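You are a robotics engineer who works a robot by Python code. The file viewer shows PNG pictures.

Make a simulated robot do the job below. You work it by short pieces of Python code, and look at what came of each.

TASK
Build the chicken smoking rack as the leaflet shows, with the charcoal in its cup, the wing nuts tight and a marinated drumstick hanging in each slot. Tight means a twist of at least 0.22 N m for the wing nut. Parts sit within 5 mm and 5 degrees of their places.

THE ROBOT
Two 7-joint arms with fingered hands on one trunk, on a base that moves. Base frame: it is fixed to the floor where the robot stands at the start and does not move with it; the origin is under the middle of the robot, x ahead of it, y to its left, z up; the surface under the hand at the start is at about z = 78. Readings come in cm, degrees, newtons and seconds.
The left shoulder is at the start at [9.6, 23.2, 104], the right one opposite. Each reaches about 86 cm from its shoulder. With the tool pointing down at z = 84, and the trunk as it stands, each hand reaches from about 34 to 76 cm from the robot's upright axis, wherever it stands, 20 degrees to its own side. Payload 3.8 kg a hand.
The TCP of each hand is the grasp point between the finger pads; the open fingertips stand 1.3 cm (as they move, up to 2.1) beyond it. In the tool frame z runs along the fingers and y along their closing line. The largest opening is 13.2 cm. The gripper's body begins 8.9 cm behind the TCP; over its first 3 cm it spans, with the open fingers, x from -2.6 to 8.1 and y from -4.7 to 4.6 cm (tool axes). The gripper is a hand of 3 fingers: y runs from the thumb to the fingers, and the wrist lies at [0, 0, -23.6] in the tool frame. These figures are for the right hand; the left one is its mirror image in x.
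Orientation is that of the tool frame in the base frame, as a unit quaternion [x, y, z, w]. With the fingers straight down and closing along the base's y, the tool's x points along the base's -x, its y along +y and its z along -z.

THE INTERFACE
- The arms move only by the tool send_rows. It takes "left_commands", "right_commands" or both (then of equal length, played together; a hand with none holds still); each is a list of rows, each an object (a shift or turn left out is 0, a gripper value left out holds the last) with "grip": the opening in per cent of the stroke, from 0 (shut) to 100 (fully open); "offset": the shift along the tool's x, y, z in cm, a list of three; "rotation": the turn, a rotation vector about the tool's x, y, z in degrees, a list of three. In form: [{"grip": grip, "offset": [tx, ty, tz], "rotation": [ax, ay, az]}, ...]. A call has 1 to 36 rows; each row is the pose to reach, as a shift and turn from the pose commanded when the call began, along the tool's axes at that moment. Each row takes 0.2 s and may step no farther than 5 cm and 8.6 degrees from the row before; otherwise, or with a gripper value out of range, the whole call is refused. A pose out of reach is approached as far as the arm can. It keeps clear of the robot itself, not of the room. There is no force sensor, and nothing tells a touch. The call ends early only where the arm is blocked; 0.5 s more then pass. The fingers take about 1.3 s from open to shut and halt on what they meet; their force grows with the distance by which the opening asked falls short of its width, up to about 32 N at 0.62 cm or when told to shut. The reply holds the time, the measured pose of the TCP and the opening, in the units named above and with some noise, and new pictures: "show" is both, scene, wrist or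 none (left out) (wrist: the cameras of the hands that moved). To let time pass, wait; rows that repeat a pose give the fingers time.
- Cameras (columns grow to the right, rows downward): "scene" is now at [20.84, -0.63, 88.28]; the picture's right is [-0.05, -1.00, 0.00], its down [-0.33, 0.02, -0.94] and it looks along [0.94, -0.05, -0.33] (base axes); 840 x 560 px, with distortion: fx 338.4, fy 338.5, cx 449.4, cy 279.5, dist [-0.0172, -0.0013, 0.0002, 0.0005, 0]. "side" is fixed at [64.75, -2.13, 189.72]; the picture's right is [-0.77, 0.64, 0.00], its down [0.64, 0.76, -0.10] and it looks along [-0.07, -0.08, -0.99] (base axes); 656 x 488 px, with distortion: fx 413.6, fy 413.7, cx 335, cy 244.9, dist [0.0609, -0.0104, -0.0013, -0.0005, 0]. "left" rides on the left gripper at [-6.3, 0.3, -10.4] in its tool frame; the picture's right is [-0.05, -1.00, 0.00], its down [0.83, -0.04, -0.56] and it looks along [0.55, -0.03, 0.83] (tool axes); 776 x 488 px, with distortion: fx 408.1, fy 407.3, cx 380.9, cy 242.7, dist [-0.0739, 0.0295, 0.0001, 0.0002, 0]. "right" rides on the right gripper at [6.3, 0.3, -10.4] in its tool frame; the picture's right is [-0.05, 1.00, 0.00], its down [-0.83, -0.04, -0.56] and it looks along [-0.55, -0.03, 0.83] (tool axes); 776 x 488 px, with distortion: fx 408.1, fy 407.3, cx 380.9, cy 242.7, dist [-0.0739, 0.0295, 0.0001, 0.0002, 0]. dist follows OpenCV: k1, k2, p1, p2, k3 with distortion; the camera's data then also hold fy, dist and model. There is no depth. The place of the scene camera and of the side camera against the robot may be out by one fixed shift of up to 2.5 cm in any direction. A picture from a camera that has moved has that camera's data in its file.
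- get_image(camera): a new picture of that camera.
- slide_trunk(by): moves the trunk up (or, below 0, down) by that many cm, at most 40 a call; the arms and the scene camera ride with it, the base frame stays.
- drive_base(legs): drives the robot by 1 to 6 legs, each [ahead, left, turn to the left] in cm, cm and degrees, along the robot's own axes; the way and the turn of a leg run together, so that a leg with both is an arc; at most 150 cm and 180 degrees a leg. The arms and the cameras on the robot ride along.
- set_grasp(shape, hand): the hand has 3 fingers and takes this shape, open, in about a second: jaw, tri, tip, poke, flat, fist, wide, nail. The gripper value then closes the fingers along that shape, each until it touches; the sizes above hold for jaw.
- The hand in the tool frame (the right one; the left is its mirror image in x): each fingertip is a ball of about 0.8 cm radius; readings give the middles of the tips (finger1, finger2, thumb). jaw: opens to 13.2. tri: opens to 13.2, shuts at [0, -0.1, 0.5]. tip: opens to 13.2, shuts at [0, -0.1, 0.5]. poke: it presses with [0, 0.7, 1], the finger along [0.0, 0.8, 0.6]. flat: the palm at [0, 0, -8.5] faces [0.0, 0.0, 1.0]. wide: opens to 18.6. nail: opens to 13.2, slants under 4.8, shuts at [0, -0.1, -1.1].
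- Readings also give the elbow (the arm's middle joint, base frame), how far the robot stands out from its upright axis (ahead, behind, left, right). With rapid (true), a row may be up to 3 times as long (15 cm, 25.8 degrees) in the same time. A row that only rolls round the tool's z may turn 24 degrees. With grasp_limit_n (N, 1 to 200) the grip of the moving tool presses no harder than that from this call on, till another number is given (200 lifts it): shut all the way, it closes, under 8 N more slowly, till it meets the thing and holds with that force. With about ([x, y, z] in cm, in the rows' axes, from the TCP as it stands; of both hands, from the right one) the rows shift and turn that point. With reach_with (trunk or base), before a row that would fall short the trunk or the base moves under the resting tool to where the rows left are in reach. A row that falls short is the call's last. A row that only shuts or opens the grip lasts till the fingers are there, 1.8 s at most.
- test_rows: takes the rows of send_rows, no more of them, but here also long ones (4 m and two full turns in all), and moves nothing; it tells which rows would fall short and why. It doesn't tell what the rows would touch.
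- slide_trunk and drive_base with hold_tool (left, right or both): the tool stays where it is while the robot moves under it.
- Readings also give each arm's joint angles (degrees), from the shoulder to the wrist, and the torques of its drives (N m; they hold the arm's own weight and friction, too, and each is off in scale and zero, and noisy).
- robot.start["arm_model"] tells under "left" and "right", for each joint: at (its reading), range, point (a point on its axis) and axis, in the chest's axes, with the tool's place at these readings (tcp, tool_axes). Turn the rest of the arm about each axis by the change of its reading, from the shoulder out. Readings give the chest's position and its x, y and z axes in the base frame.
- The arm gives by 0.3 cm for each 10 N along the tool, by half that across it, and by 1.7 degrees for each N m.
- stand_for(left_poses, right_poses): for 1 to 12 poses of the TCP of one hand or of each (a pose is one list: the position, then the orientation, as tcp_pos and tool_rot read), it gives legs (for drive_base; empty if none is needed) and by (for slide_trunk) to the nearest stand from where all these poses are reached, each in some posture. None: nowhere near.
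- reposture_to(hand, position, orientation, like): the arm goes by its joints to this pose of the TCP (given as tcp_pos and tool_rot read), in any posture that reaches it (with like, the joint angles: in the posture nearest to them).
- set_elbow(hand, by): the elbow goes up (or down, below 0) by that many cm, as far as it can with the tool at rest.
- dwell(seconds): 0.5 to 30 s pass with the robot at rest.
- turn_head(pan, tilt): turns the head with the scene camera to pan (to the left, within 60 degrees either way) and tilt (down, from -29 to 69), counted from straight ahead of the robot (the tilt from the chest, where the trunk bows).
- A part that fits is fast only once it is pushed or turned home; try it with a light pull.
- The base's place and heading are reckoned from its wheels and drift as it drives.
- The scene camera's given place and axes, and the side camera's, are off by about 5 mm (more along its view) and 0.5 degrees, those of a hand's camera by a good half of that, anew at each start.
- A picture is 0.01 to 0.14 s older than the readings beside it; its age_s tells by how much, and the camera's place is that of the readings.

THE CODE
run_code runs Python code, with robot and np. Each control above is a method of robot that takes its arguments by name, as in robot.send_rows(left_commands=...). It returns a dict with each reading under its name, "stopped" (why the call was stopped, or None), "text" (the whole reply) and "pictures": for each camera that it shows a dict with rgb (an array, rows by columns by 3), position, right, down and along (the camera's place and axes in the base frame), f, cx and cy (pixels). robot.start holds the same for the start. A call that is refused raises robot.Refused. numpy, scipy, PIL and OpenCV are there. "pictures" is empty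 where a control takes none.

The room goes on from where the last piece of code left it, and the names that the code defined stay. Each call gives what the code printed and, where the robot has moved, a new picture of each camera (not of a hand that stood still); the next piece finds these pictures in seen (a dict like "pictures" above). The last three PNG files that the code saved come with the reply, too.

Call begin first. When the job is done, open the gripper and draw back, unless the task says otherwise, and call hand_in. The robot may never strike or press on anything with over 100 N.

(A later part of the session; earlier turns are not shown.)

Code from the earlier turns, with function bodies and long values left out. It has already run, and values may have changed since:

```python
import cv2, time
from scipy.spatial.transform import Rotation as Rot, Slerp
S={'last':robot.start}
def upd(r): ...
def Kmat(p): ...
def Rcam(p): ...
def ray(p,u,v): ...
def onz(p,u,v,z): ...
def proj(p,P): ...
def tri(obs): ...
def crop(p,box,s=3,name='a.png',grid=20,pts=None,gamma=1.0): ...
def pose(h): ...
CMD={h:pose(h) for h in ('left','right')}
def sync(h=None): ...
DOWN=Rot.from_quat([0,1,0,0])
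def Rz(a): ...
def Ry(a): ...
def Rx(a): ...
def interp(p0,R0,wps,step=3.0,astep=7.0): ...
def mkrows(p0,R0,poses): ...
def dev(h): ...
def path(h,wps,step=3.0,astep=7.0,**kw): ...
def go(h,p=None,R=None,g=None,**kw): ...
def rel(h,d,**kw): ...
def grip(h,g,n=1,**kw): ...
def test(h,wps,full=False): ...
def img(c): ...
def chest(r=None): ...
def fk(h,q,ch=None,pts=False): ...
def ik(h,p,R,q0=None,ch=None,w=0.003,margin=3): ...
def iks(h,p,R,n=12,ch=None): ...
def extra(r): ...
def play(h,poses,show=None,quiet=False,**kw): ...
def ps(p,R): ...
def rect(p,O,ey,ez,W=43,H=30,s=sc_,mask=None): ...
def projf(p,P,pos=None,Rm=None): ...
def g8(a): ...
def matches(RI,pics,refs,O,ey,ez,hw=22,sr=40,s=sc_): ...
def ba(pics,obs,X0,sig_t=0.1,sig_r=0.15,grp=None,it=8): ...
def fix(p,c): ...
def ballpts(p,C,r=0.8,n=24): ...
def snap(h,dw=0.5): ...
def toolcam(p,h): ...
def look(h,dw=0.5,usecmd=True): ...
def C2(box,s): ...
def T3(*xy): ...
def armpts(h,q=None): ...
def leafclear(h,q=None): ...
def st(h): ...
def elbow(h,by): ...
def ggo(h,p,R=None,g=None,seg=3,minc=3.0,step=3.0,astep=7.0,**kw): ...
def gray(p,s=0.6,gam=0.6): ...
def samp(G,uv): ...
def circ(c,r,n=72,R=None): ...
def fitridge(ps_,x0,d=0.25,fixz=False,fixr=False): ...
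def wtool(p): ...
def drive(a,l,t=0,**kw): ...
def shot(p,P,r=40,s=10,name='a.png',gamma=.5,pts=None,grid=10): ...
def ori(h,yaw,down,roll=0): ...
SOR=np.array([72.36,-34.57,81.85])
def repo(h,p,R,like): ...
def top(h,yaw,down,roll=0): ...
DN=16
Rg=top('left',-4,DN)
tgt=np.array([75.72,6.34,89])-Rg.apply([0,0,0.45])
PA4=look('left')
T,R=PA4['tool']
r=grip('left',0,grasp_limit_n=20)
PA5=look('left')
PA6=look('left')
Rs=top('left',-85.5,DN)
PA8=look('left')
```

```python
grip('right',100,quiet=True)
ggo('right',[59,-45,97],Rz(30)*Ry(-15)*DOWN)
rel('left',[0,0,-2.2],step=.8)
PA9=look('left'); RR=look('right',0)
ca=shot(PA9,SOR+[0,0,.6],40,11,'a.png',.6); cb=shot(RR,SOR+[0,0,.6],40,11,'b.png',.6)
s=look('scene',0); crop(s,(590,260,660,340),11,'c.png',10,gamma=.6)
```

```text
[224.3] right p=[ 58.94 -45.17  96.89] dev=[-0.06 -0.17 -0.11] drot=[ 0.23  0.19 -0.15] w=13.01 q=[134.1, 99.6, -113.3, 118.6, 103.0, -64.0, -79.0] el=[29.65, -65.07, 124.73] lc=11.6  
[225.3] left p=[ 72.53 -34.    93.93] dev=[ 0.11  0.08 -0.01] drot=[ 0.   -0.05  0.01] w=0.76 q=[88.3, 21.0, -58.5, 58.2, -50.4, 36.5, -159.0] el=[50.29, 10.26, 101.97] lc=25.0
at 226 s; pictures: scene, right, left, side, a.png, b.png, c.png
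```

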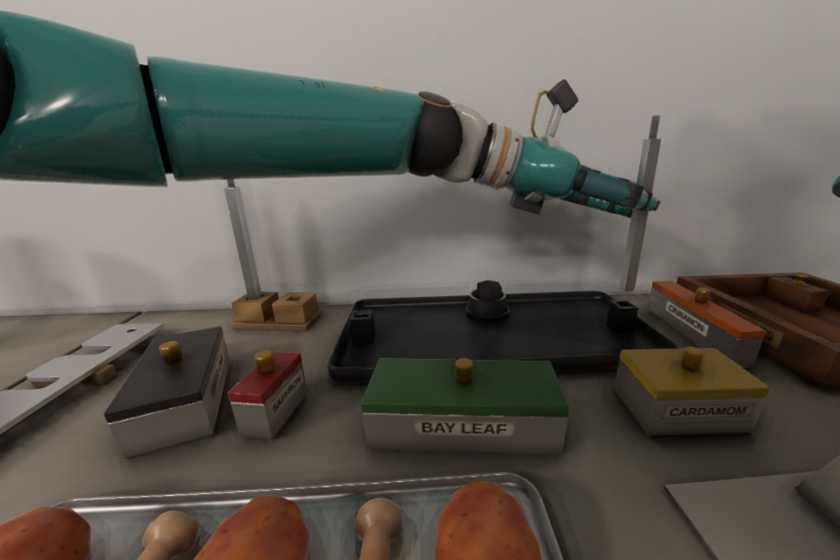

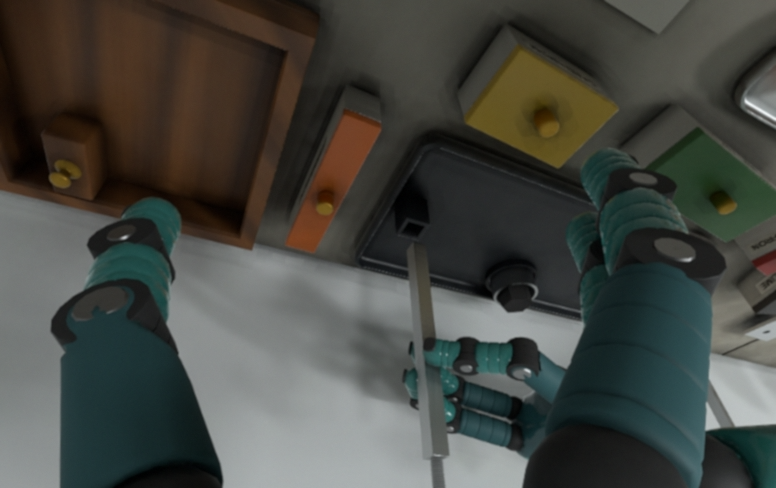

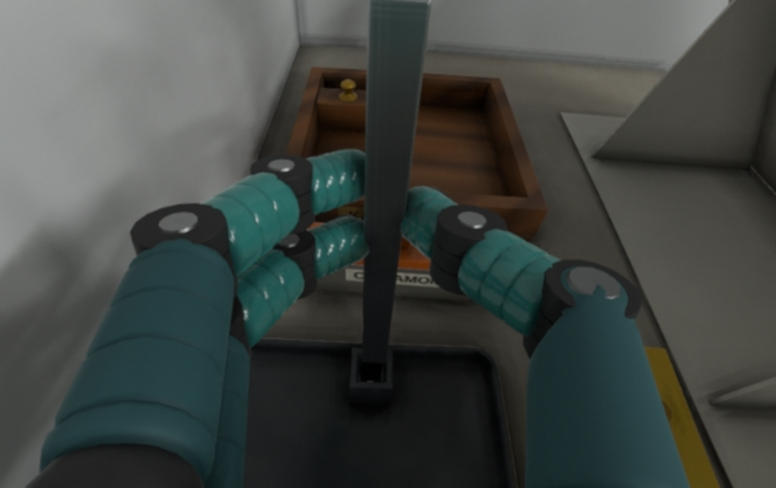

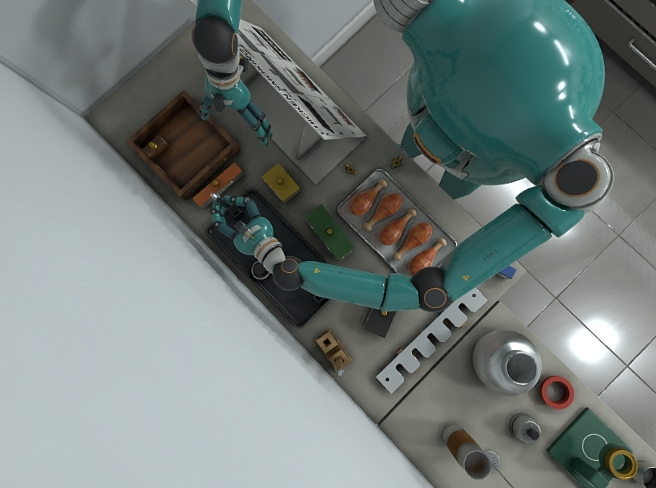

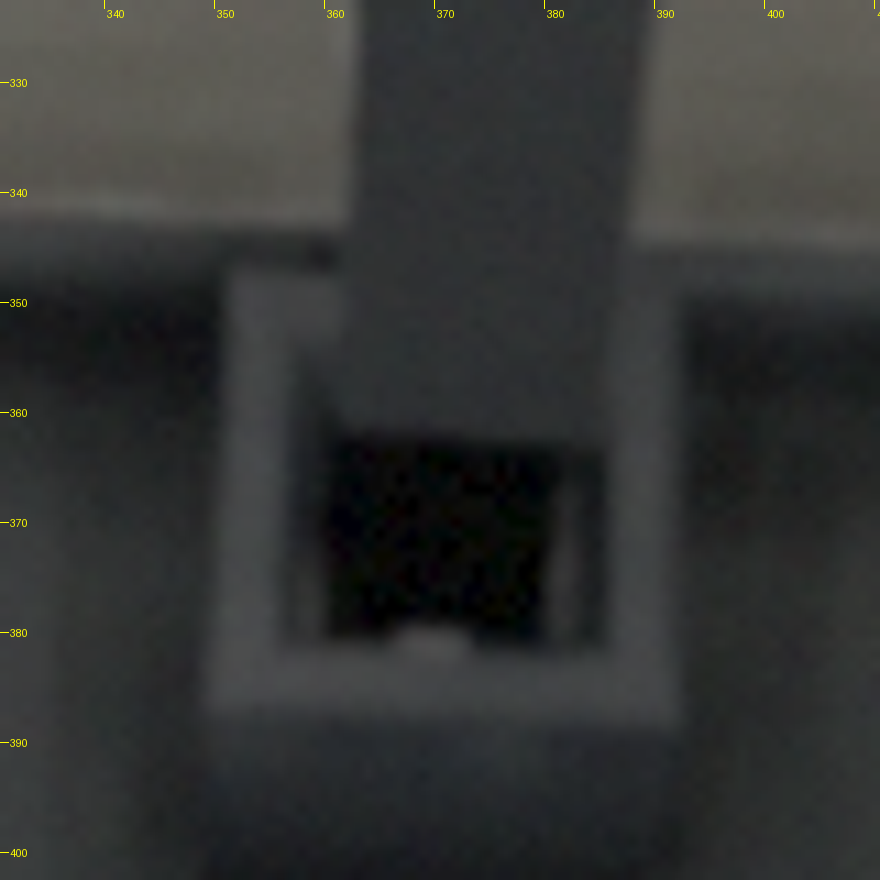

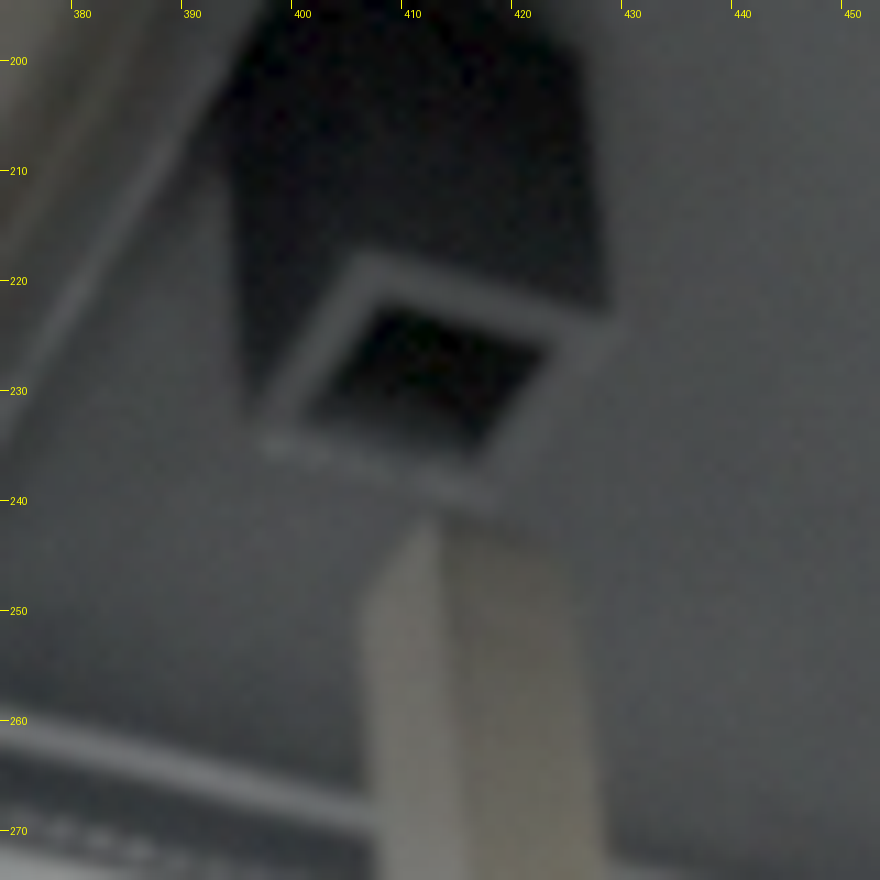

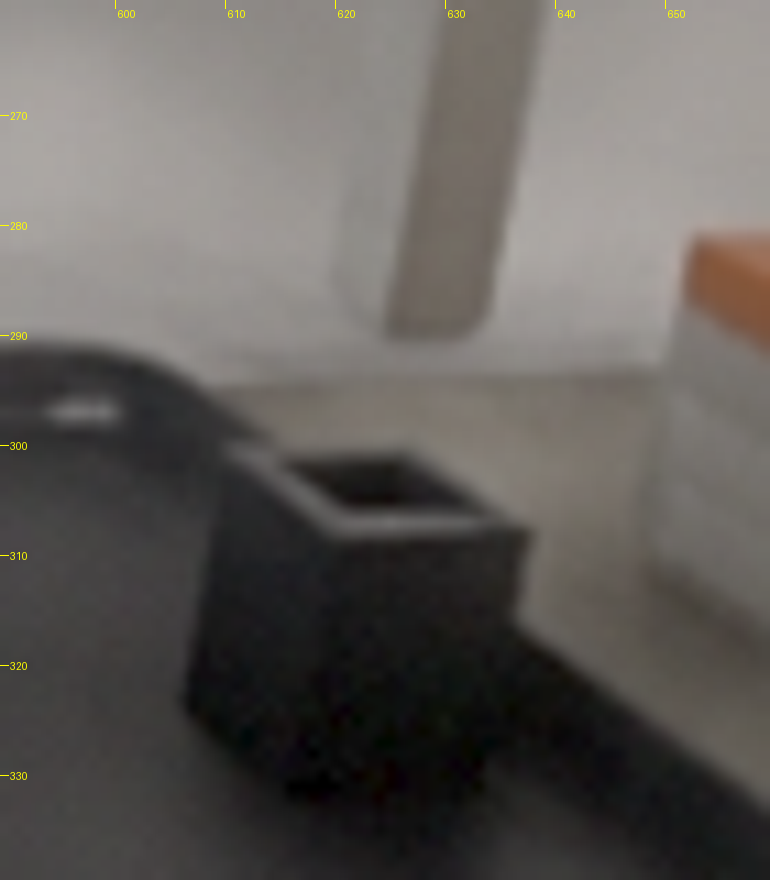

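```python
f1,e1=tri([(PA9,*ca(602,450)),(RR,*cb(572,558))]); s1,e2=tri([(PA9,*ca(606,658)),(RR,*cb(557,345))]); print(f1,e1,s1,e2)
s2,e=tri([(PA9,*ca(283,652)),(RR,*cb(472,478))]); print(s2,e)
zf=f1[2]; zs=s1[2]
fl=np.array([onz(PA9,*ca(*a),zf) for a in [(335,428),(602,450)]]); sl=np.array([onz(PA9,*ca(*a),zs) for a in [(283,652),(606,658)]])
fr=np.array([onz(RR,*cb(*a),zf) for a in [(357,610),(432,515),(572,558)]]); sr=np.array([onz(RR,*cb(*a),zs) for a in [(297,422),(378,298),(557,345),(472,478)]])
Rr=Rz(4.5)
print('left: foot edge mid - socket edge mid',Rr.inv().apply(fl.mean(0)-sl.mean(0)),np.linalg.norm(fl[0]-fl[1]),np.linalg.norm(sl[0]-sl[1]),fl,sl)
print('right: foot centre - socket centre',Rr.inv().apply((fr[0]+fr[2])/2-sr.mean(0)),fr,sr)
crop(RR,(400,420,480,488),10,'a.png',10); crop(PA9,(350,0,450,40),10,'b.png',10)
```

```text
[ 71.68 -34.    83.89] [0.01, 0.01] [ 71.56 -33.95  81.71] [0.03, 0.03]
[ 73.12 -33.78  81.8 ] [0.05, 0.05]
left: foot edge mid - socket edge mid [-0.03 -0.14  2.17] 1.1979166716687182 1.5608573107051305 [[ 72.89 -33.98  83.89]
 [ 71.69 -34.02  83.89]] [[ 73.09 -33.78  81.71]
 [ 71.54 -33.93  81.71]]
right: foot centre - socket centre [-0.17  0.08  2.17] [[ 72.92 -35.16  83.89]
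 [ 71.71 -35.21  83.89]
 [ 71.67 -34.    83.89]] [[ 73.29 -35.36  81.71]
 [ 71.75 -35.5   81.71]
 [ 71.59 -33.96  81.71]
 [ 73.25 -33.74  81.71]]
at 226 s; pictures: a.png, b.png
```

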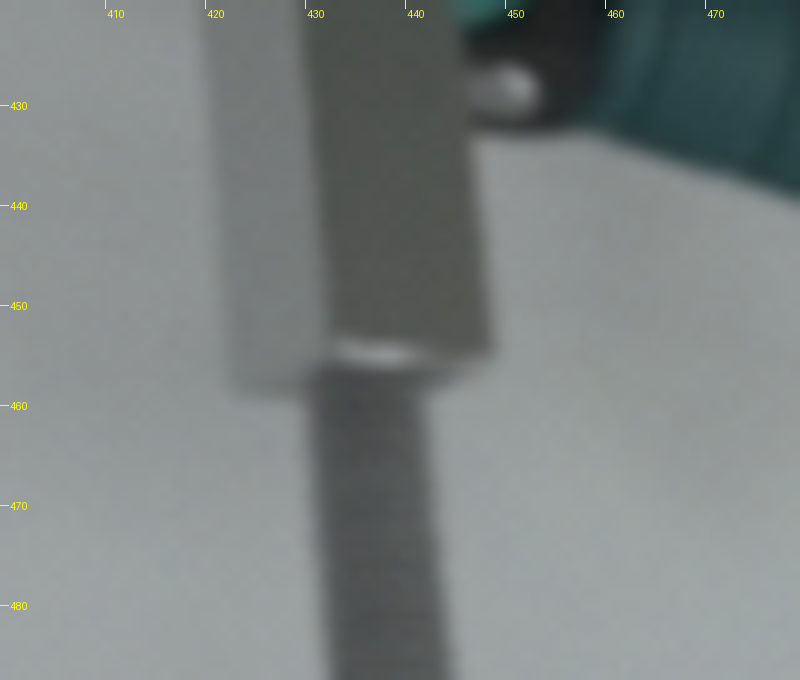

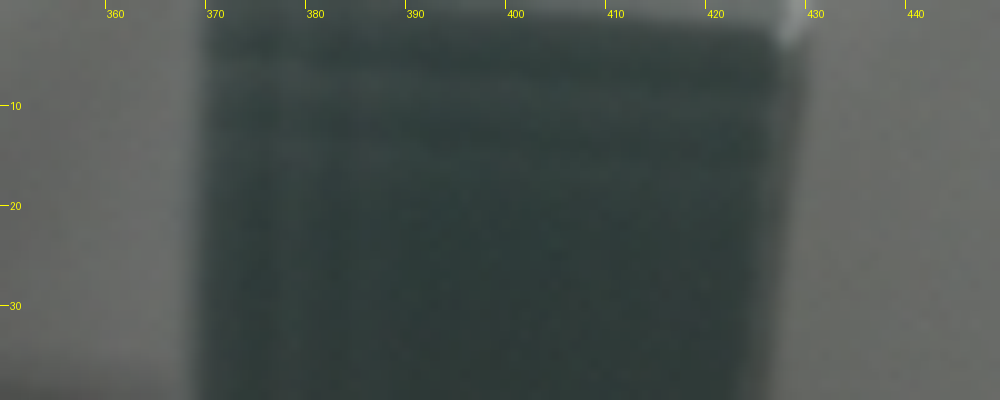

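```python
t1,e=tri([(PA9,430,3),(RR,449,455)]); print(t1,e,t1-f1)
ax=(t1-f1)/np.linalg.norm(t1-f1); cor=Rot.from_rotvec(np.cross(ax,[0,0,1]))
foot=f1+Rz(2).apply([.6,-.6,0]); T,R=PA9['tool']
def about(h,c,dR,shift=(0,0,0)):
    p,R=CMD[h]; return c+dR.apply(p-c)+np.array(shift,float), dR*R
p,R=about('left',foot,Rz(2)*cor,[0.07,-0.05,0]); print(np.degrees(cor.as_rotvec()))
go('left',p,R)
rel('left',[0,0,-1.7],step=.6); PB0=look('left'); RR0=look('right',0)
ca=shot(PB0,SOR+[0,0,.6],40,11,'a.png',.6); cb=shot(RR0,SOR+[0,0,.6],40,11,'b.png',.6)
```

```text
[ 71.77 -33.96 100.11] [0.03, 0.03] [ 0.09  0.04 16.22]
[ 0.14 -0.32  0.  ]
[226.4] left p=[ 72.46 -34.25  93.92] dev=[ 0.04 -0.09 -0.02] drot=[ 0.01 -0.24  0.02] w=0.76 q=[88.5, 22.0, -60.4, 61.0, -52.0, 32.5, -155.9] el=[50.29, 10.92, 102.05] lc=24.4  
[227.4] left p=[ 72.37 -34.17  92.18] dev=[-0.05 -0.01 -0.06] drot=[ 0.05 -0.19  0.08] w=0.76 q=[86.8, 20.9, -59.5, 59.4, -51.9, 33.2, -158.5] el=[49.69, 10.32, 101.02] lc=24.7
at 228 s; pictures: scene, left, side, a.png, b.png
```

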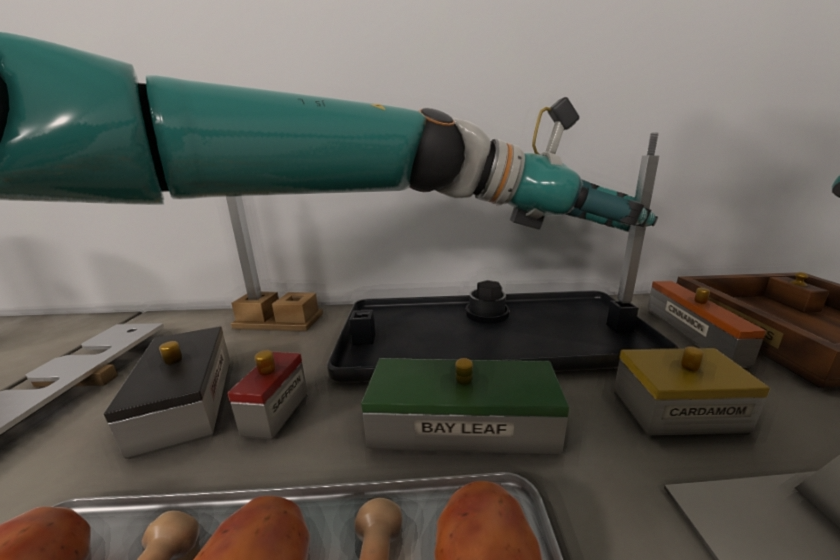

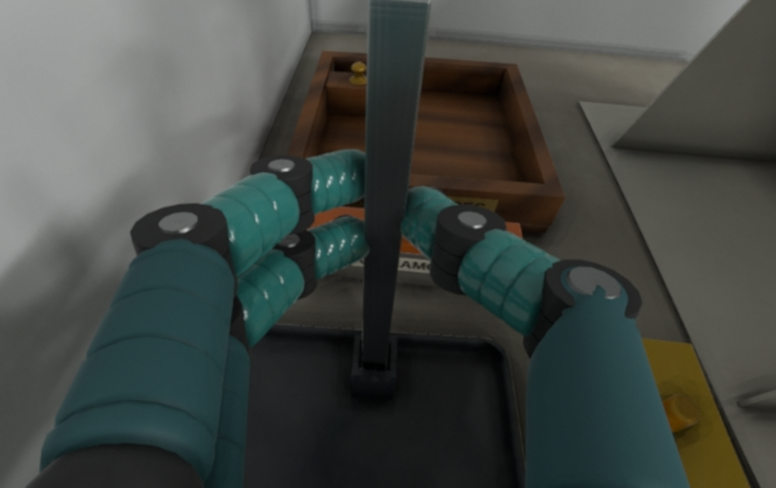

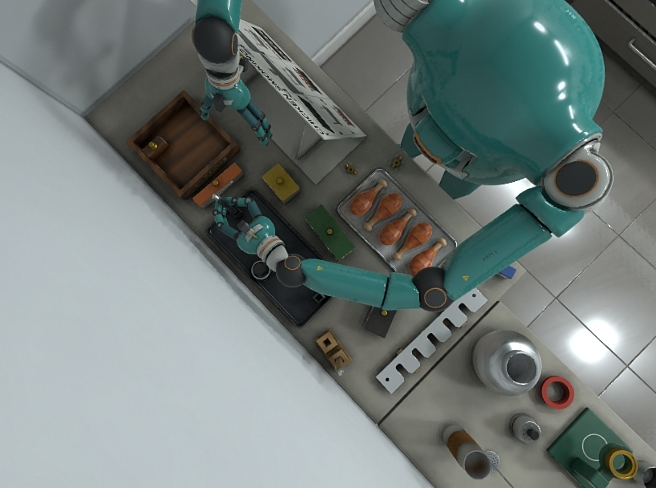

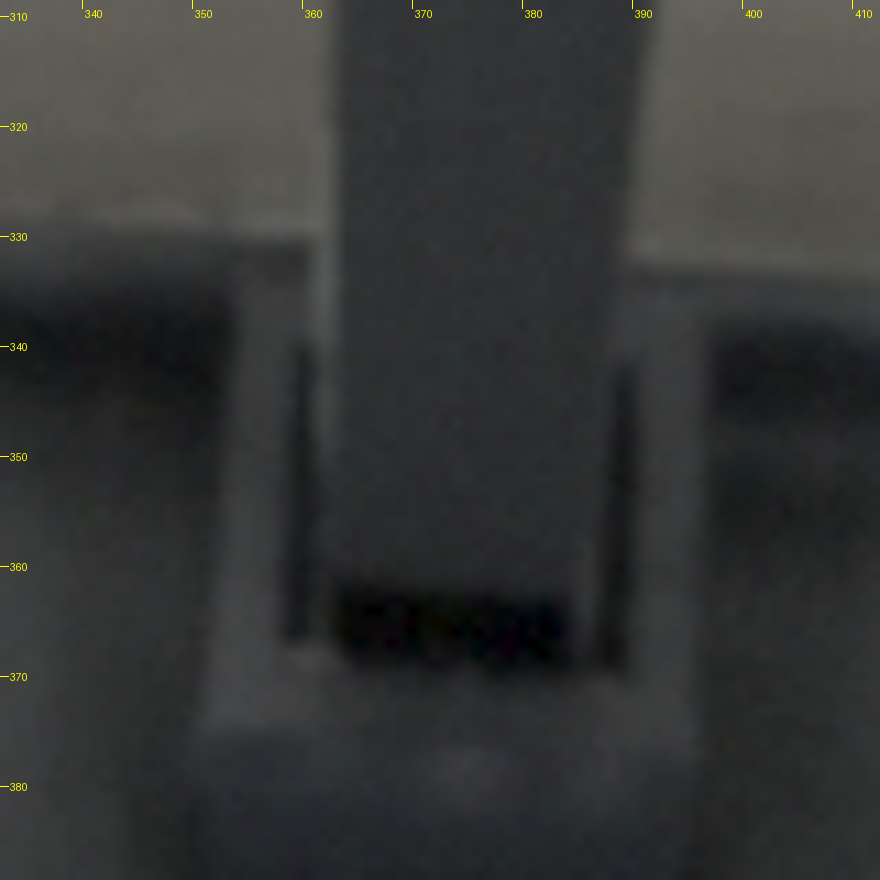

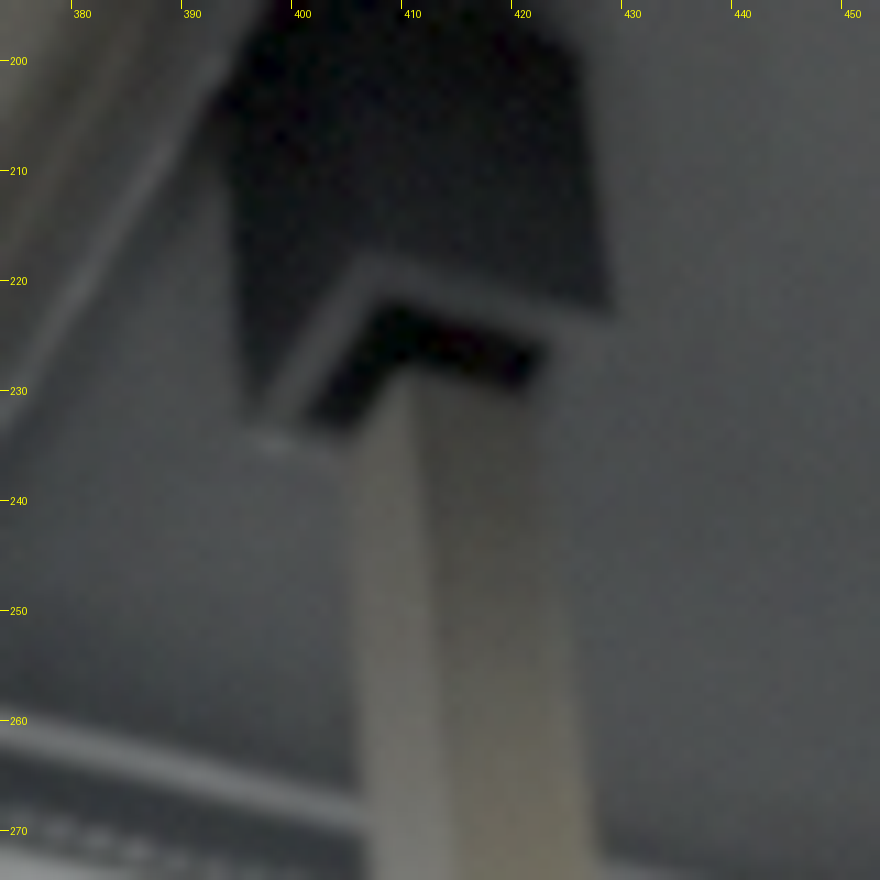

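```python
def jac(h,q):
    P0_,R0_=fk(h,q); J=np.zeros((6,7))
    for i in range(7):
        d=np.array(q,float); d[i]+=.01; P1,R1=fk(h,d); J[:3,i]=(P1-P0_)/100/np.radians(.01); J[3:,i]=Rot.from_matrix(R1@R0_.T).as_rotvec()/np.radians(.01)
    return J
def tq(h): return np.array(S['last'][h+'_joint torques'])
def force(h,t0):
    J=jac(h,S['last'][h+'_joint angles']); return np.linalg.lstsq(J[:3].T,tq(h)-t0,rcond=None)[0]
t0=None
for i in range(7):
    rel('left',[0,0,-.5],quiet=True); upd(robot.dwell(seconds=.5))
    if t0 is None: t0=tq('left')
    d=dev('left'); print(CMD['left'][0][2].round(2),d[0],d[1],tq('left'),'F',force('left',t0),S['last']['left_grip_width'])
    if d[0][2]>0.35: break
PB1=look('left'); RR1=look('right',0)
```

```text
91.74 [-0.02  0.08 -0.05] [ 0.05 -0.19  0.08] [14.55  3.87  4.57  2.17  0.58 -0.39  0.03] F [0. 0. 0.] 0.76
91.24 [-0.03  0.01 -0.11] [ 0.05 -0.19  0.08] [14.64  3.19  4.3   2.53  0.61 -0.34  0.05] F [-0.33 -1.05 -0.21] 0.75
90.74 [ 0.01 -0.04 -0.01] [ 0.1  -0.24  0.02] [14.5   3.84  4.42  2.56  0.62 -0.38  0.04] F [-0.95  0.64  0.27] 0.75
90.24 [-0.03  0.04 -0.07] [ 0.06 -0.29 -0.05] [14.56  3.81  4.26  2.73  0.6  -0.33  0.07] F [-1.39  0.88  0.39] 0.75
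89.74 [ 0.02 -0.04 -0.06] [ 0.05 -0.19  0.08] [14.75  3.22  4.42  2.78  0.62 -0.35  0.02] F [-0.82 -0.58  0.28] 0.75
89.24 [ 0.   -0.06  0.08] [ 0.12 -0.25  0.14] [14.44  3.17  3.91  2.79  0.63 -0.31  0.04] F [-1.16 -0.54 -0.34] 0.75
88.74 [-0.09  0.11  0.11] [ 0.12 -0.25  0.14] [14.34  3.51  4.08  2.93  0.63 -0.27  0.04] F [-1.89  0.72  0.19] 0.75
at 236 s; pictures: scene, left, side
```

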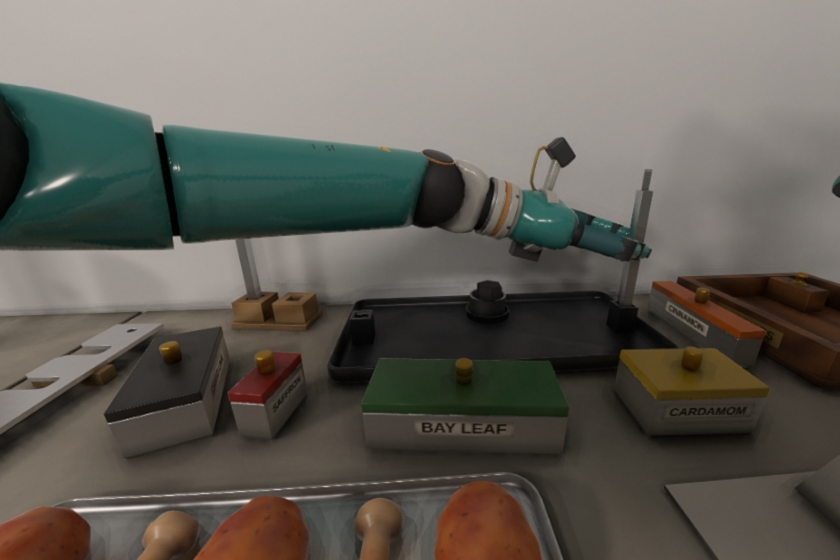

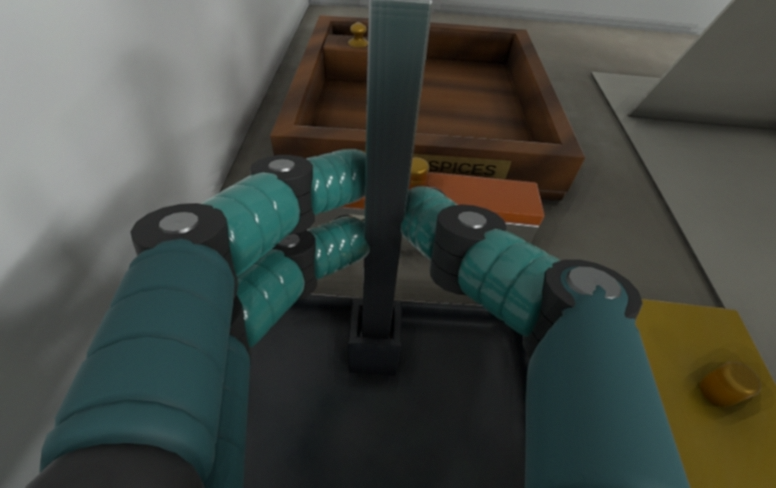

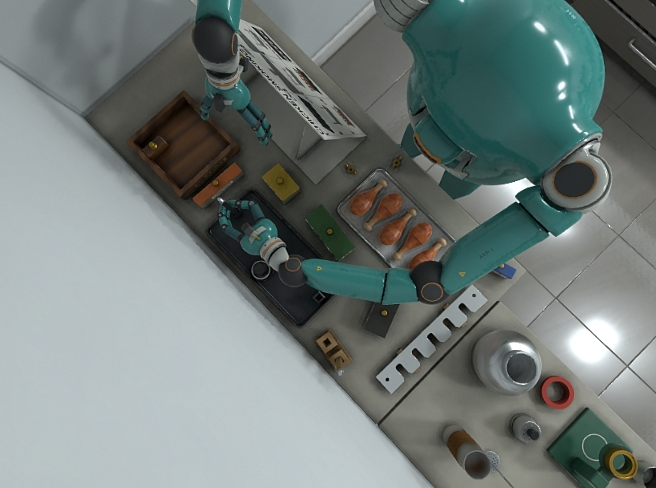

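```python
t0=tq('left')
for i in range(8):
    rel('left',[0,0,-.2],quiet=True); upd(robot.dwell(seconds=.5))
    d=dev('left'); F=force('left',t0); print(CMD['left'][0][2].round(2),d[0],d[1],tq('left'),'F',F,S['last']['left_grip_width'],S['last']['left_fingertips'])
    if abs(F[2])>12: break
PB2=look('left'); RR2=look('right',0)
crop(RR1,(380,330,480,440),8,'a.png',10); crop(RR2,(380,330,480,440),8,'b.png',10)
```

```text
88.54 [-0.08  0.1   0.28] [ 0.05 -0.19  0.08] [12.53  2.82  2.82  1.8   0.15  0.01  0.  ] F [ 0.9  -2.37 -3.98] 0.75 [[-1.19, 0.96, 0.46], [1.18, 0.93, 0.46], [-0.03, -1.32, 0.45]]
88.34 [-0.07 -0.07  0.37] [-0.12 -0.25  0.02] [10.92  3.48  1.53  1.45 -0.29  0.18  0.06] F [-0.35 -0.51 -6.08] 0.75 [[-1.19, 0.96, 0.46], [1.18, 0.93, 0.46], [-0.03, -1.32, 0.45]]
88.14 [ 0.03 -0.04  0.56] [-0.28 -0.32  0.07] [ 9.36  3.37  0.48  0.89 -0.66  0.37  0.04] F [-0.49 -0.76 -8.75] 0.75 [[-1.19, 0.96, 0.46], [1.18, 0.93, 0.46], [-0.03, -1.22, 0.29]]
87.94 [ 0.03 -0.08  0.74] [-0.34 -0.39  0.12] [ 8.53  3.29 -0.38 -0.09 -1.01  0.54  0.01] F [  0.8   -2.11 -11.22] 0.75 [[-1.19, 0.96, 0.46], [1.18, 0.93, 0.46], [-0.03, -1.22, 0.29]]
87.74 [ 0.05 -0.08  0.93] [-0.65 -0.12  0.1 ] [ 7.84  3.25 -0.96 -0.39 -1.19  0.6   0.04] F [  0.84  -2.33 -12.55] 0.75 [[-1.19, 0.96, 0.46], [1.18, 0.93, 0.46], [-0.03, -1.22, 0.29]]
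at 242 s; pictures: scene, side, a.png, b.png
```

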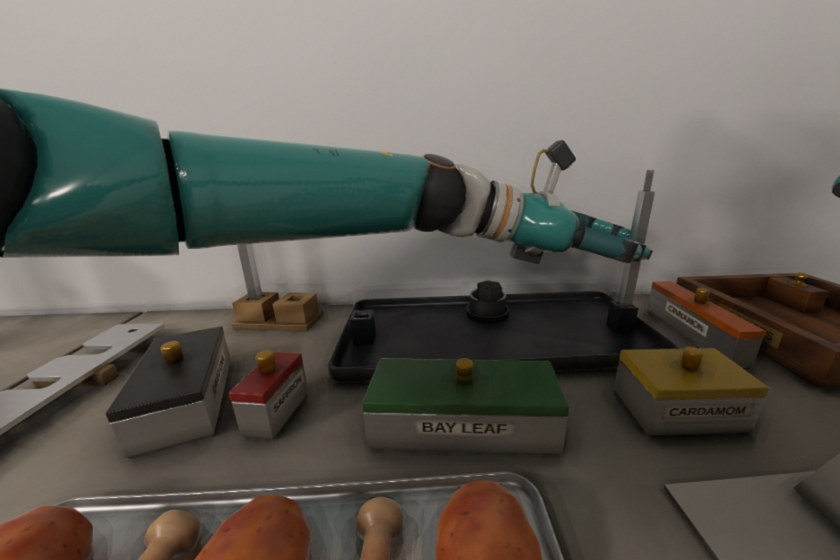

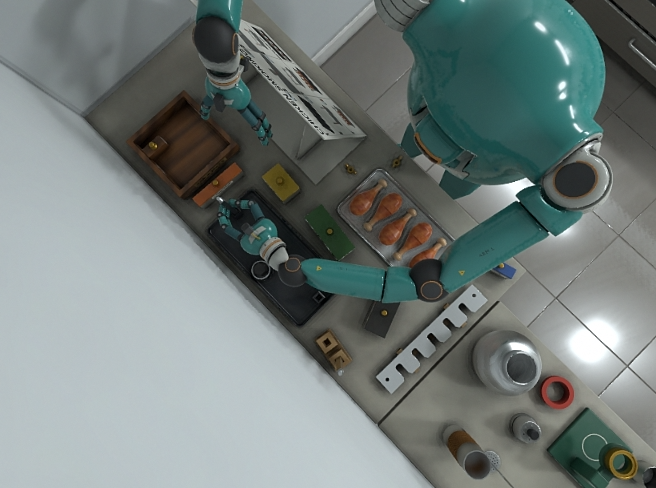

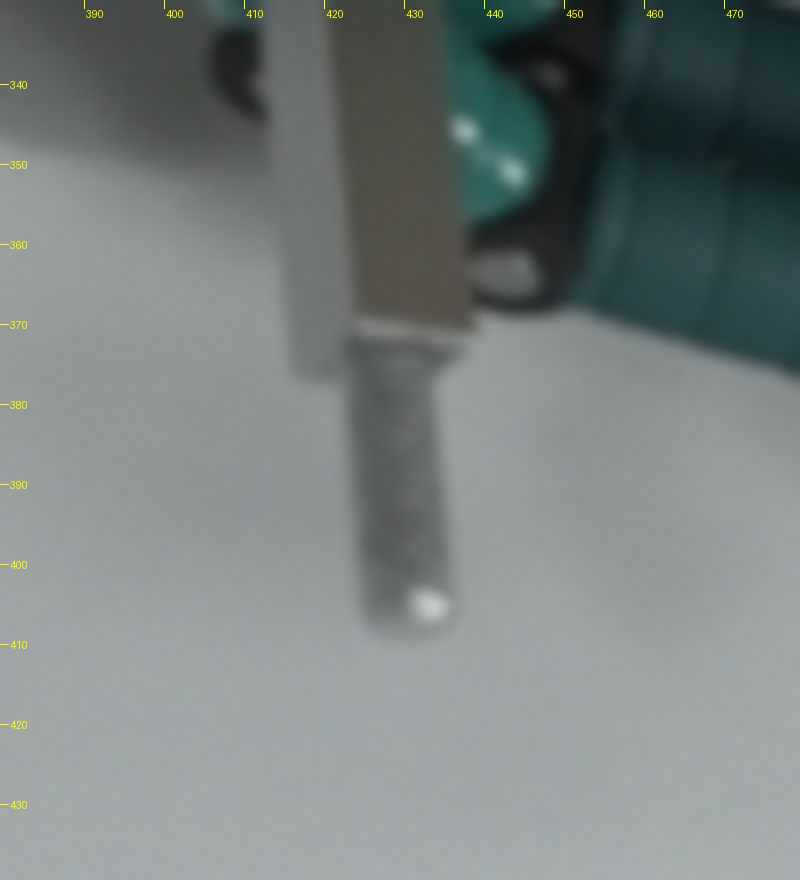

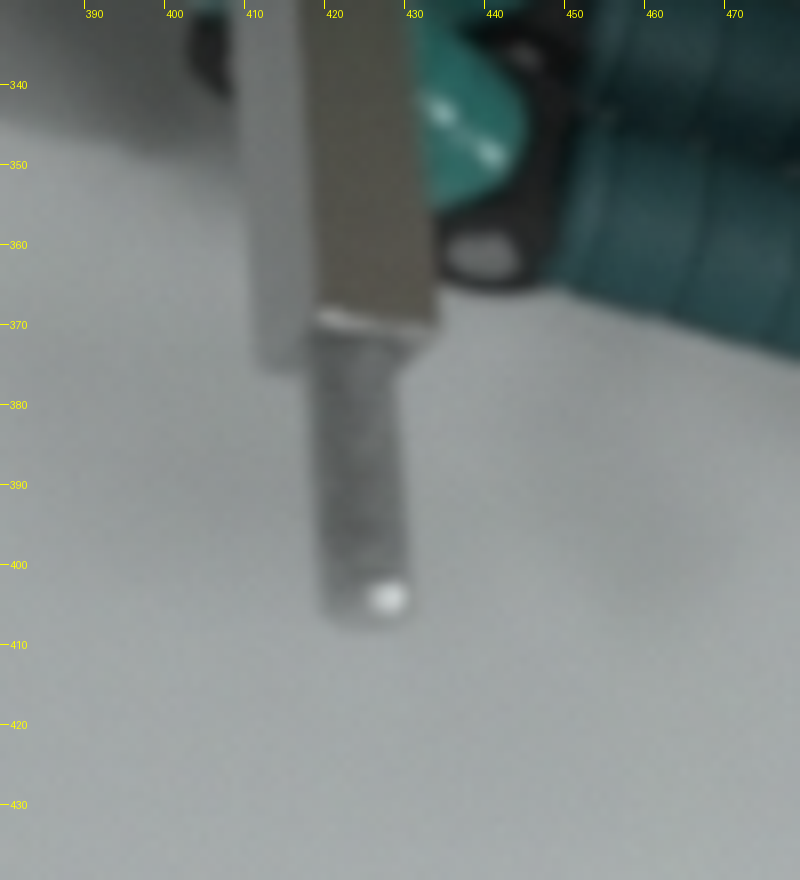

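```python
for dz in (0.9,.2,.2,.2):
    rel('left',[0,0,dz],quiet=True); upd(robot.dwell(seconds=.5))
    d=dev('left'); F=force('left',t0); RRx=look('right',0); print(CMD['left'][0][2].round(2),d[0],d[1],tq('left'),'F',F)
    if F[2]>5: break
crop(RRx,(380,330,480,440),8,'a.png',10); shot(RRx,SOR+[0,0,.6],40,11,'b.png',.6)
```

```text
88.64 [ 0.05 -0.03  0.18] [ 0.04  0.07 -0.11] [12.88  2.7   3.46  2.11  0.35 -0.14 -0.01] F [ 0.88 -2.39 -2.99]
88.84 [ 0.08 -0.17  0.04] [ 0.04  0.07 -0.11] [14.48  3.22  4.21  2.83  0.66 -0.32 -0.01] F [ 0.2  -0.94 -0.02]
89.04 [ 0.1  -0.13  0.02] [0.15 0.06 0.  ] [14.47  2.77  4.12  2.69  0.65 -0.31  0.02] F [ 0.87 -2.28 -0.6 ]
89.24 [ 0.16 -0.02  0.  ] [0.15 0.06 0.  ] [14.1   3.04  4.16  2.64  0.7  -0.36  0.02] F [ 0.6  -1.55 -0.7 ]
at 246 s; pictures: scene, left, side, a.png, b.png
```

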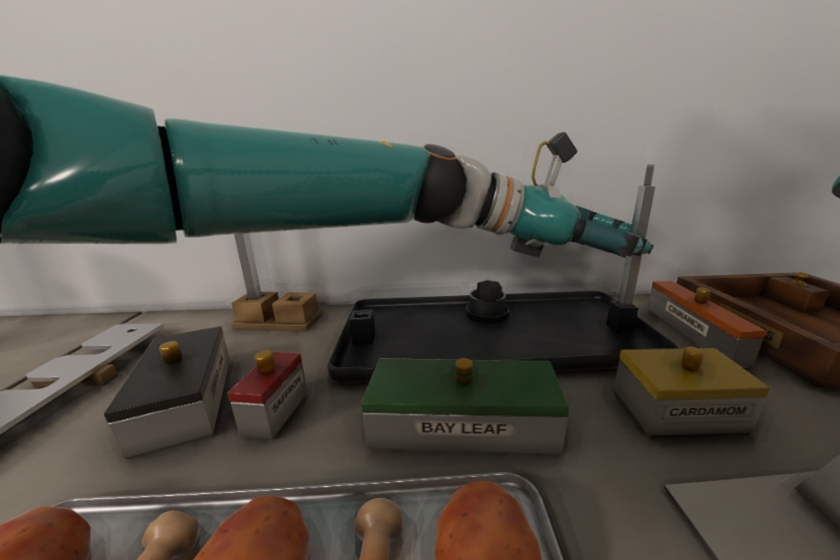

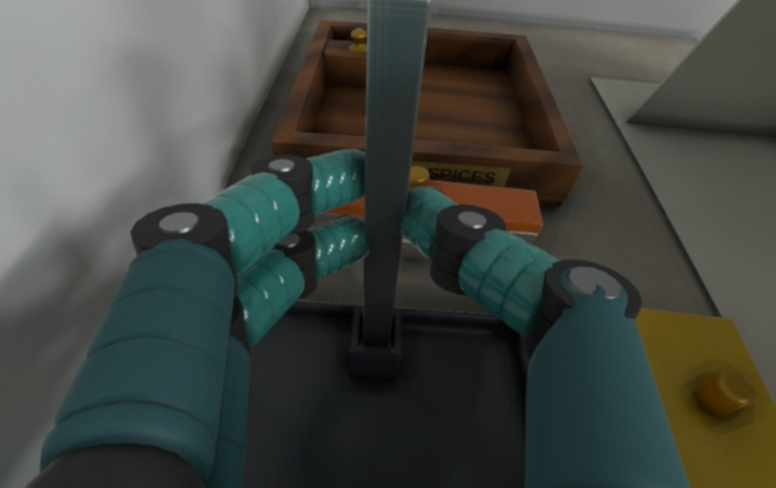

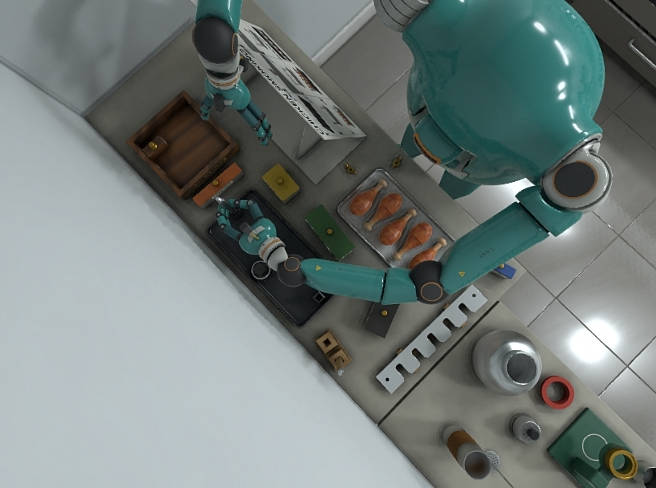

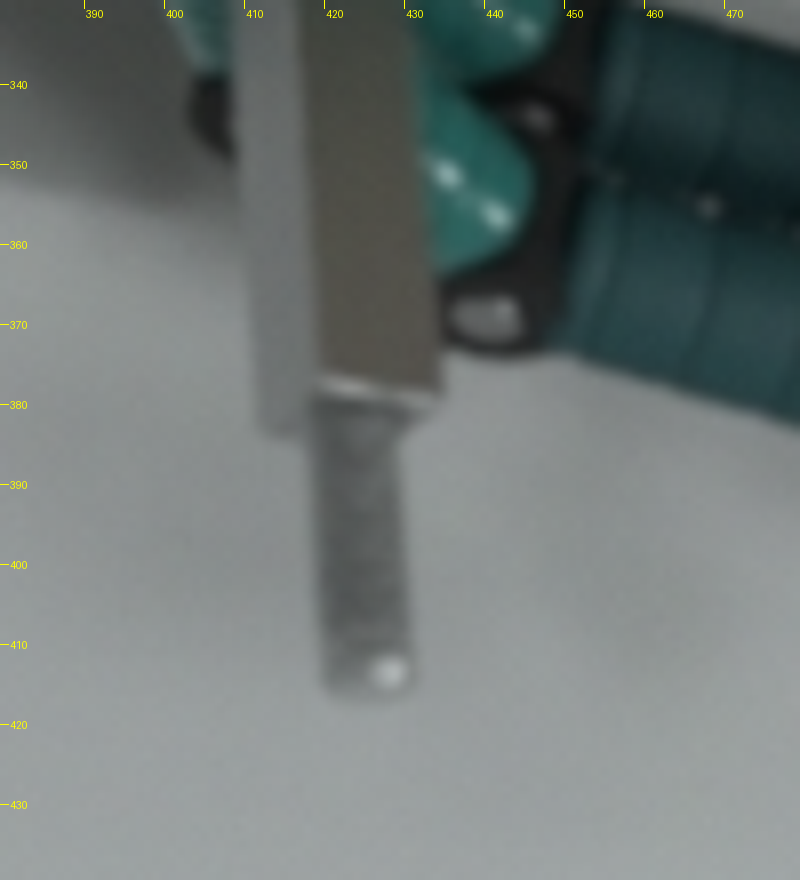

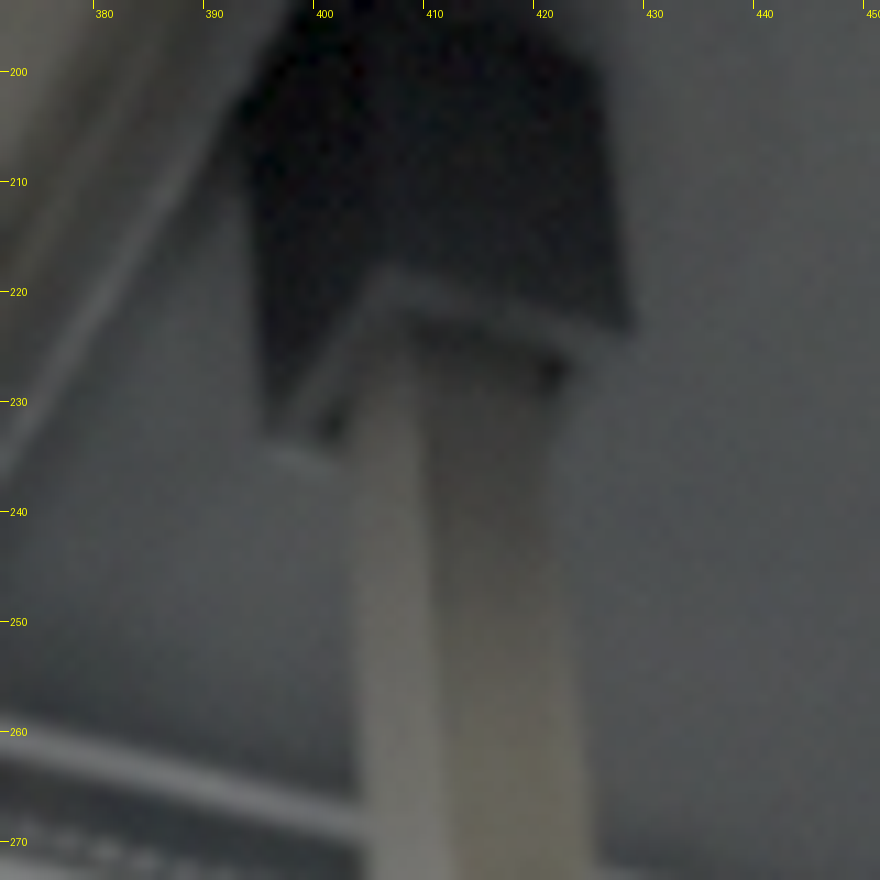

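```python
def studv(p,box=(405,385,445,425)):
    g=cv2.cvtColor(p['rgb'],cv2.COLOR_RGB2GRAY).astype(float)[box[1]:box[3],box[0]:box[2]]; g=cv2.GaussianBlur(g,(0,0),1); m=np.clip(g-(g.max()-12),0,None)
    yy,xx=np.mgrid[:g.shape[0],:g.shape[1]]; return np.array([(m*xx).sum()/m.sum()+box[0],(m*yy).sum()/m.sum()+box[1]])
print(studv(RR1),studv(RR2))
grip('left',0,grasp_limit_n=32,quiet=True)
for dz in (-.5,-.5,-.5,-.4,-.4,-.4):
    rel('left',[0,0.04,dz],quiet=True); upd(robot.dwell(seconds=.5))
    d=dev('left'); F=force('left',t0); RRx=look('right',0); print(CMD['left'][0][2].round(2),d[0],d[1],'F',F,studv(RRx))
    if F[2]<-24: break
```

```text
[422.64 416.14] [428.42 404.47]
88.74 [ 0.09 -0.04  0.09] [0.17 0.04 0.12] F [-0.49  0.41  0.65] [421.38 419.36]
88.24 [-0.04 -0.06  0.46] [-0.13 -0.02  0.05] F [-0.87 -0.13 -4.78] [430.3  406.37]
87.74 [-0.05 -0.06  0.91] [-0.58 -0.18  0.15] F [ -0.29  -0.94 -10.56] [430.81 406.43]
87.34 [ 0.   -0.11  1.36] [-0.87 -0.23 -0.03] F [  0.09  -0.14 -14.94] [431.   406.45]
86.94 [ 0.02 -0.1   1.59] [-1.22 -0.31  0.42] F [  0.49  -0.38 -19.72] [431.08 406.08]
86.54 [ 0.03 -0.24  1.55] [-1.09 -0.37  0.07] F [  0.93  -0.86 -19.34] [424.13 418.61]
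at 252 s; pictures: scene, left, side
```

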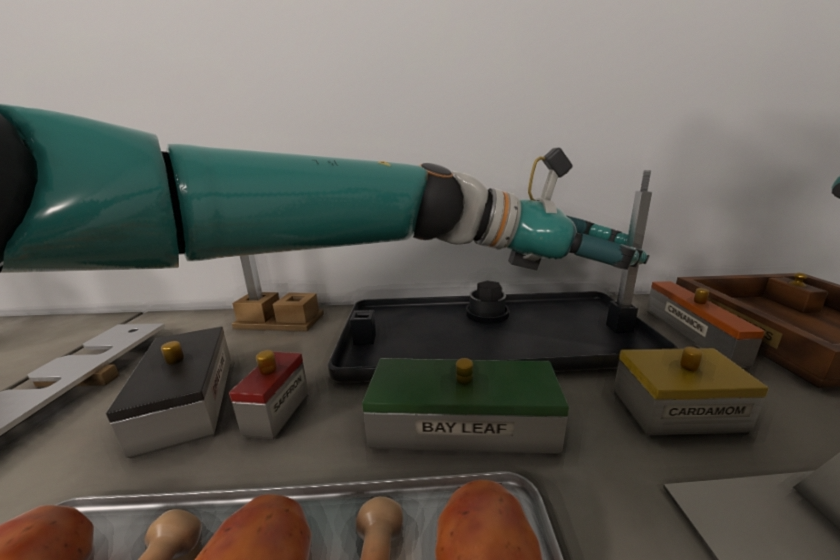

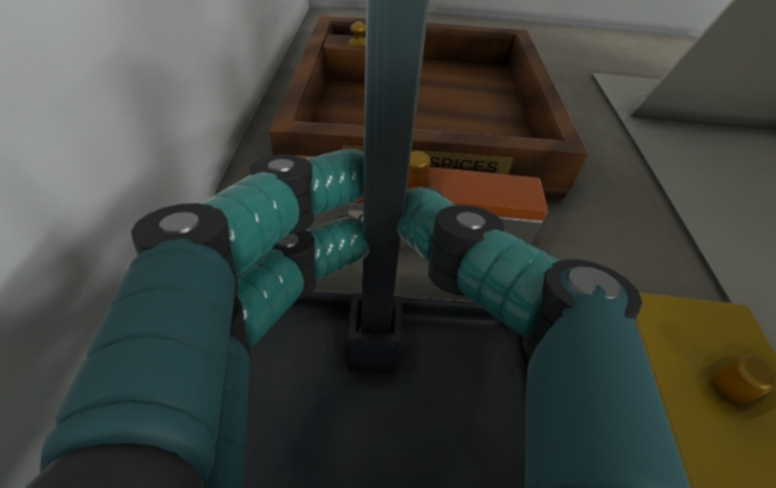

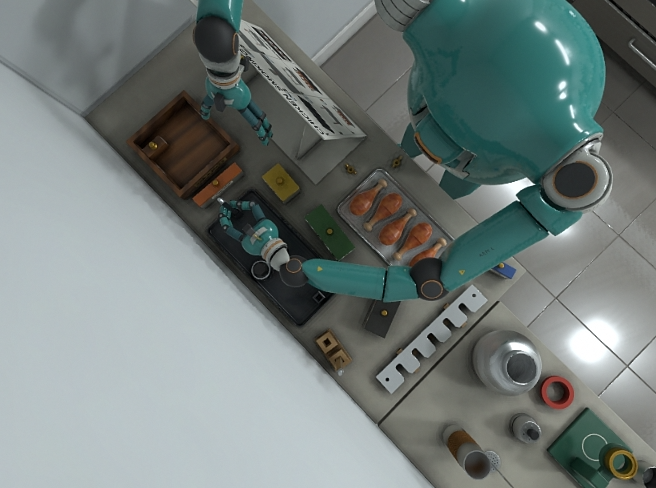

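```python
for dz in (.7,.6):
    rel('left',[0,-0.08,dz],quiet=True); upd(robot.dwell(seconds=.5)); d=dev('left'); print(d[0],force('left',t0))
grip('left',12,quiet=True); grip('left',26)
rel('left',CMD['left'][1].apply([0,0,-5]),step=1.5)
PB3=look('left'); RR3=look('right',0)
crop(RR3,(380,330,480,440),8,'a.png',10)
```

```text
[-0.01 -0.1   0.91] [  1.88  -2.07 -11.3 ]
[-0.05 -0.05  0.35] [-0.48 -1.71 -4.54]
[256.9] left p=[ 72.36 -34.    87.86] dev=[-0.06  0.08  0.02] drot=[0.15 0.06 0.  ] w=3.36 q=[82.5, 16.9, -56.5, 53.6, -52.2, 35.5, -165.6] el=[48.47, 9.17, 98.6] lc=25.4  
[258.1] left p=[ 71.86 -29.29  89.29] dev=[-0.01  0.01  0.06] drot=[0.15 0.06 0.  ] w=3.37 q=[80.2, 26.1, -56.9, 65.1, -53.1, 34.8, -160.9] el=[48.45, 14.65, 98.64] lc=28.3
at 259 s; pictures: scene, left, side, a.png
```

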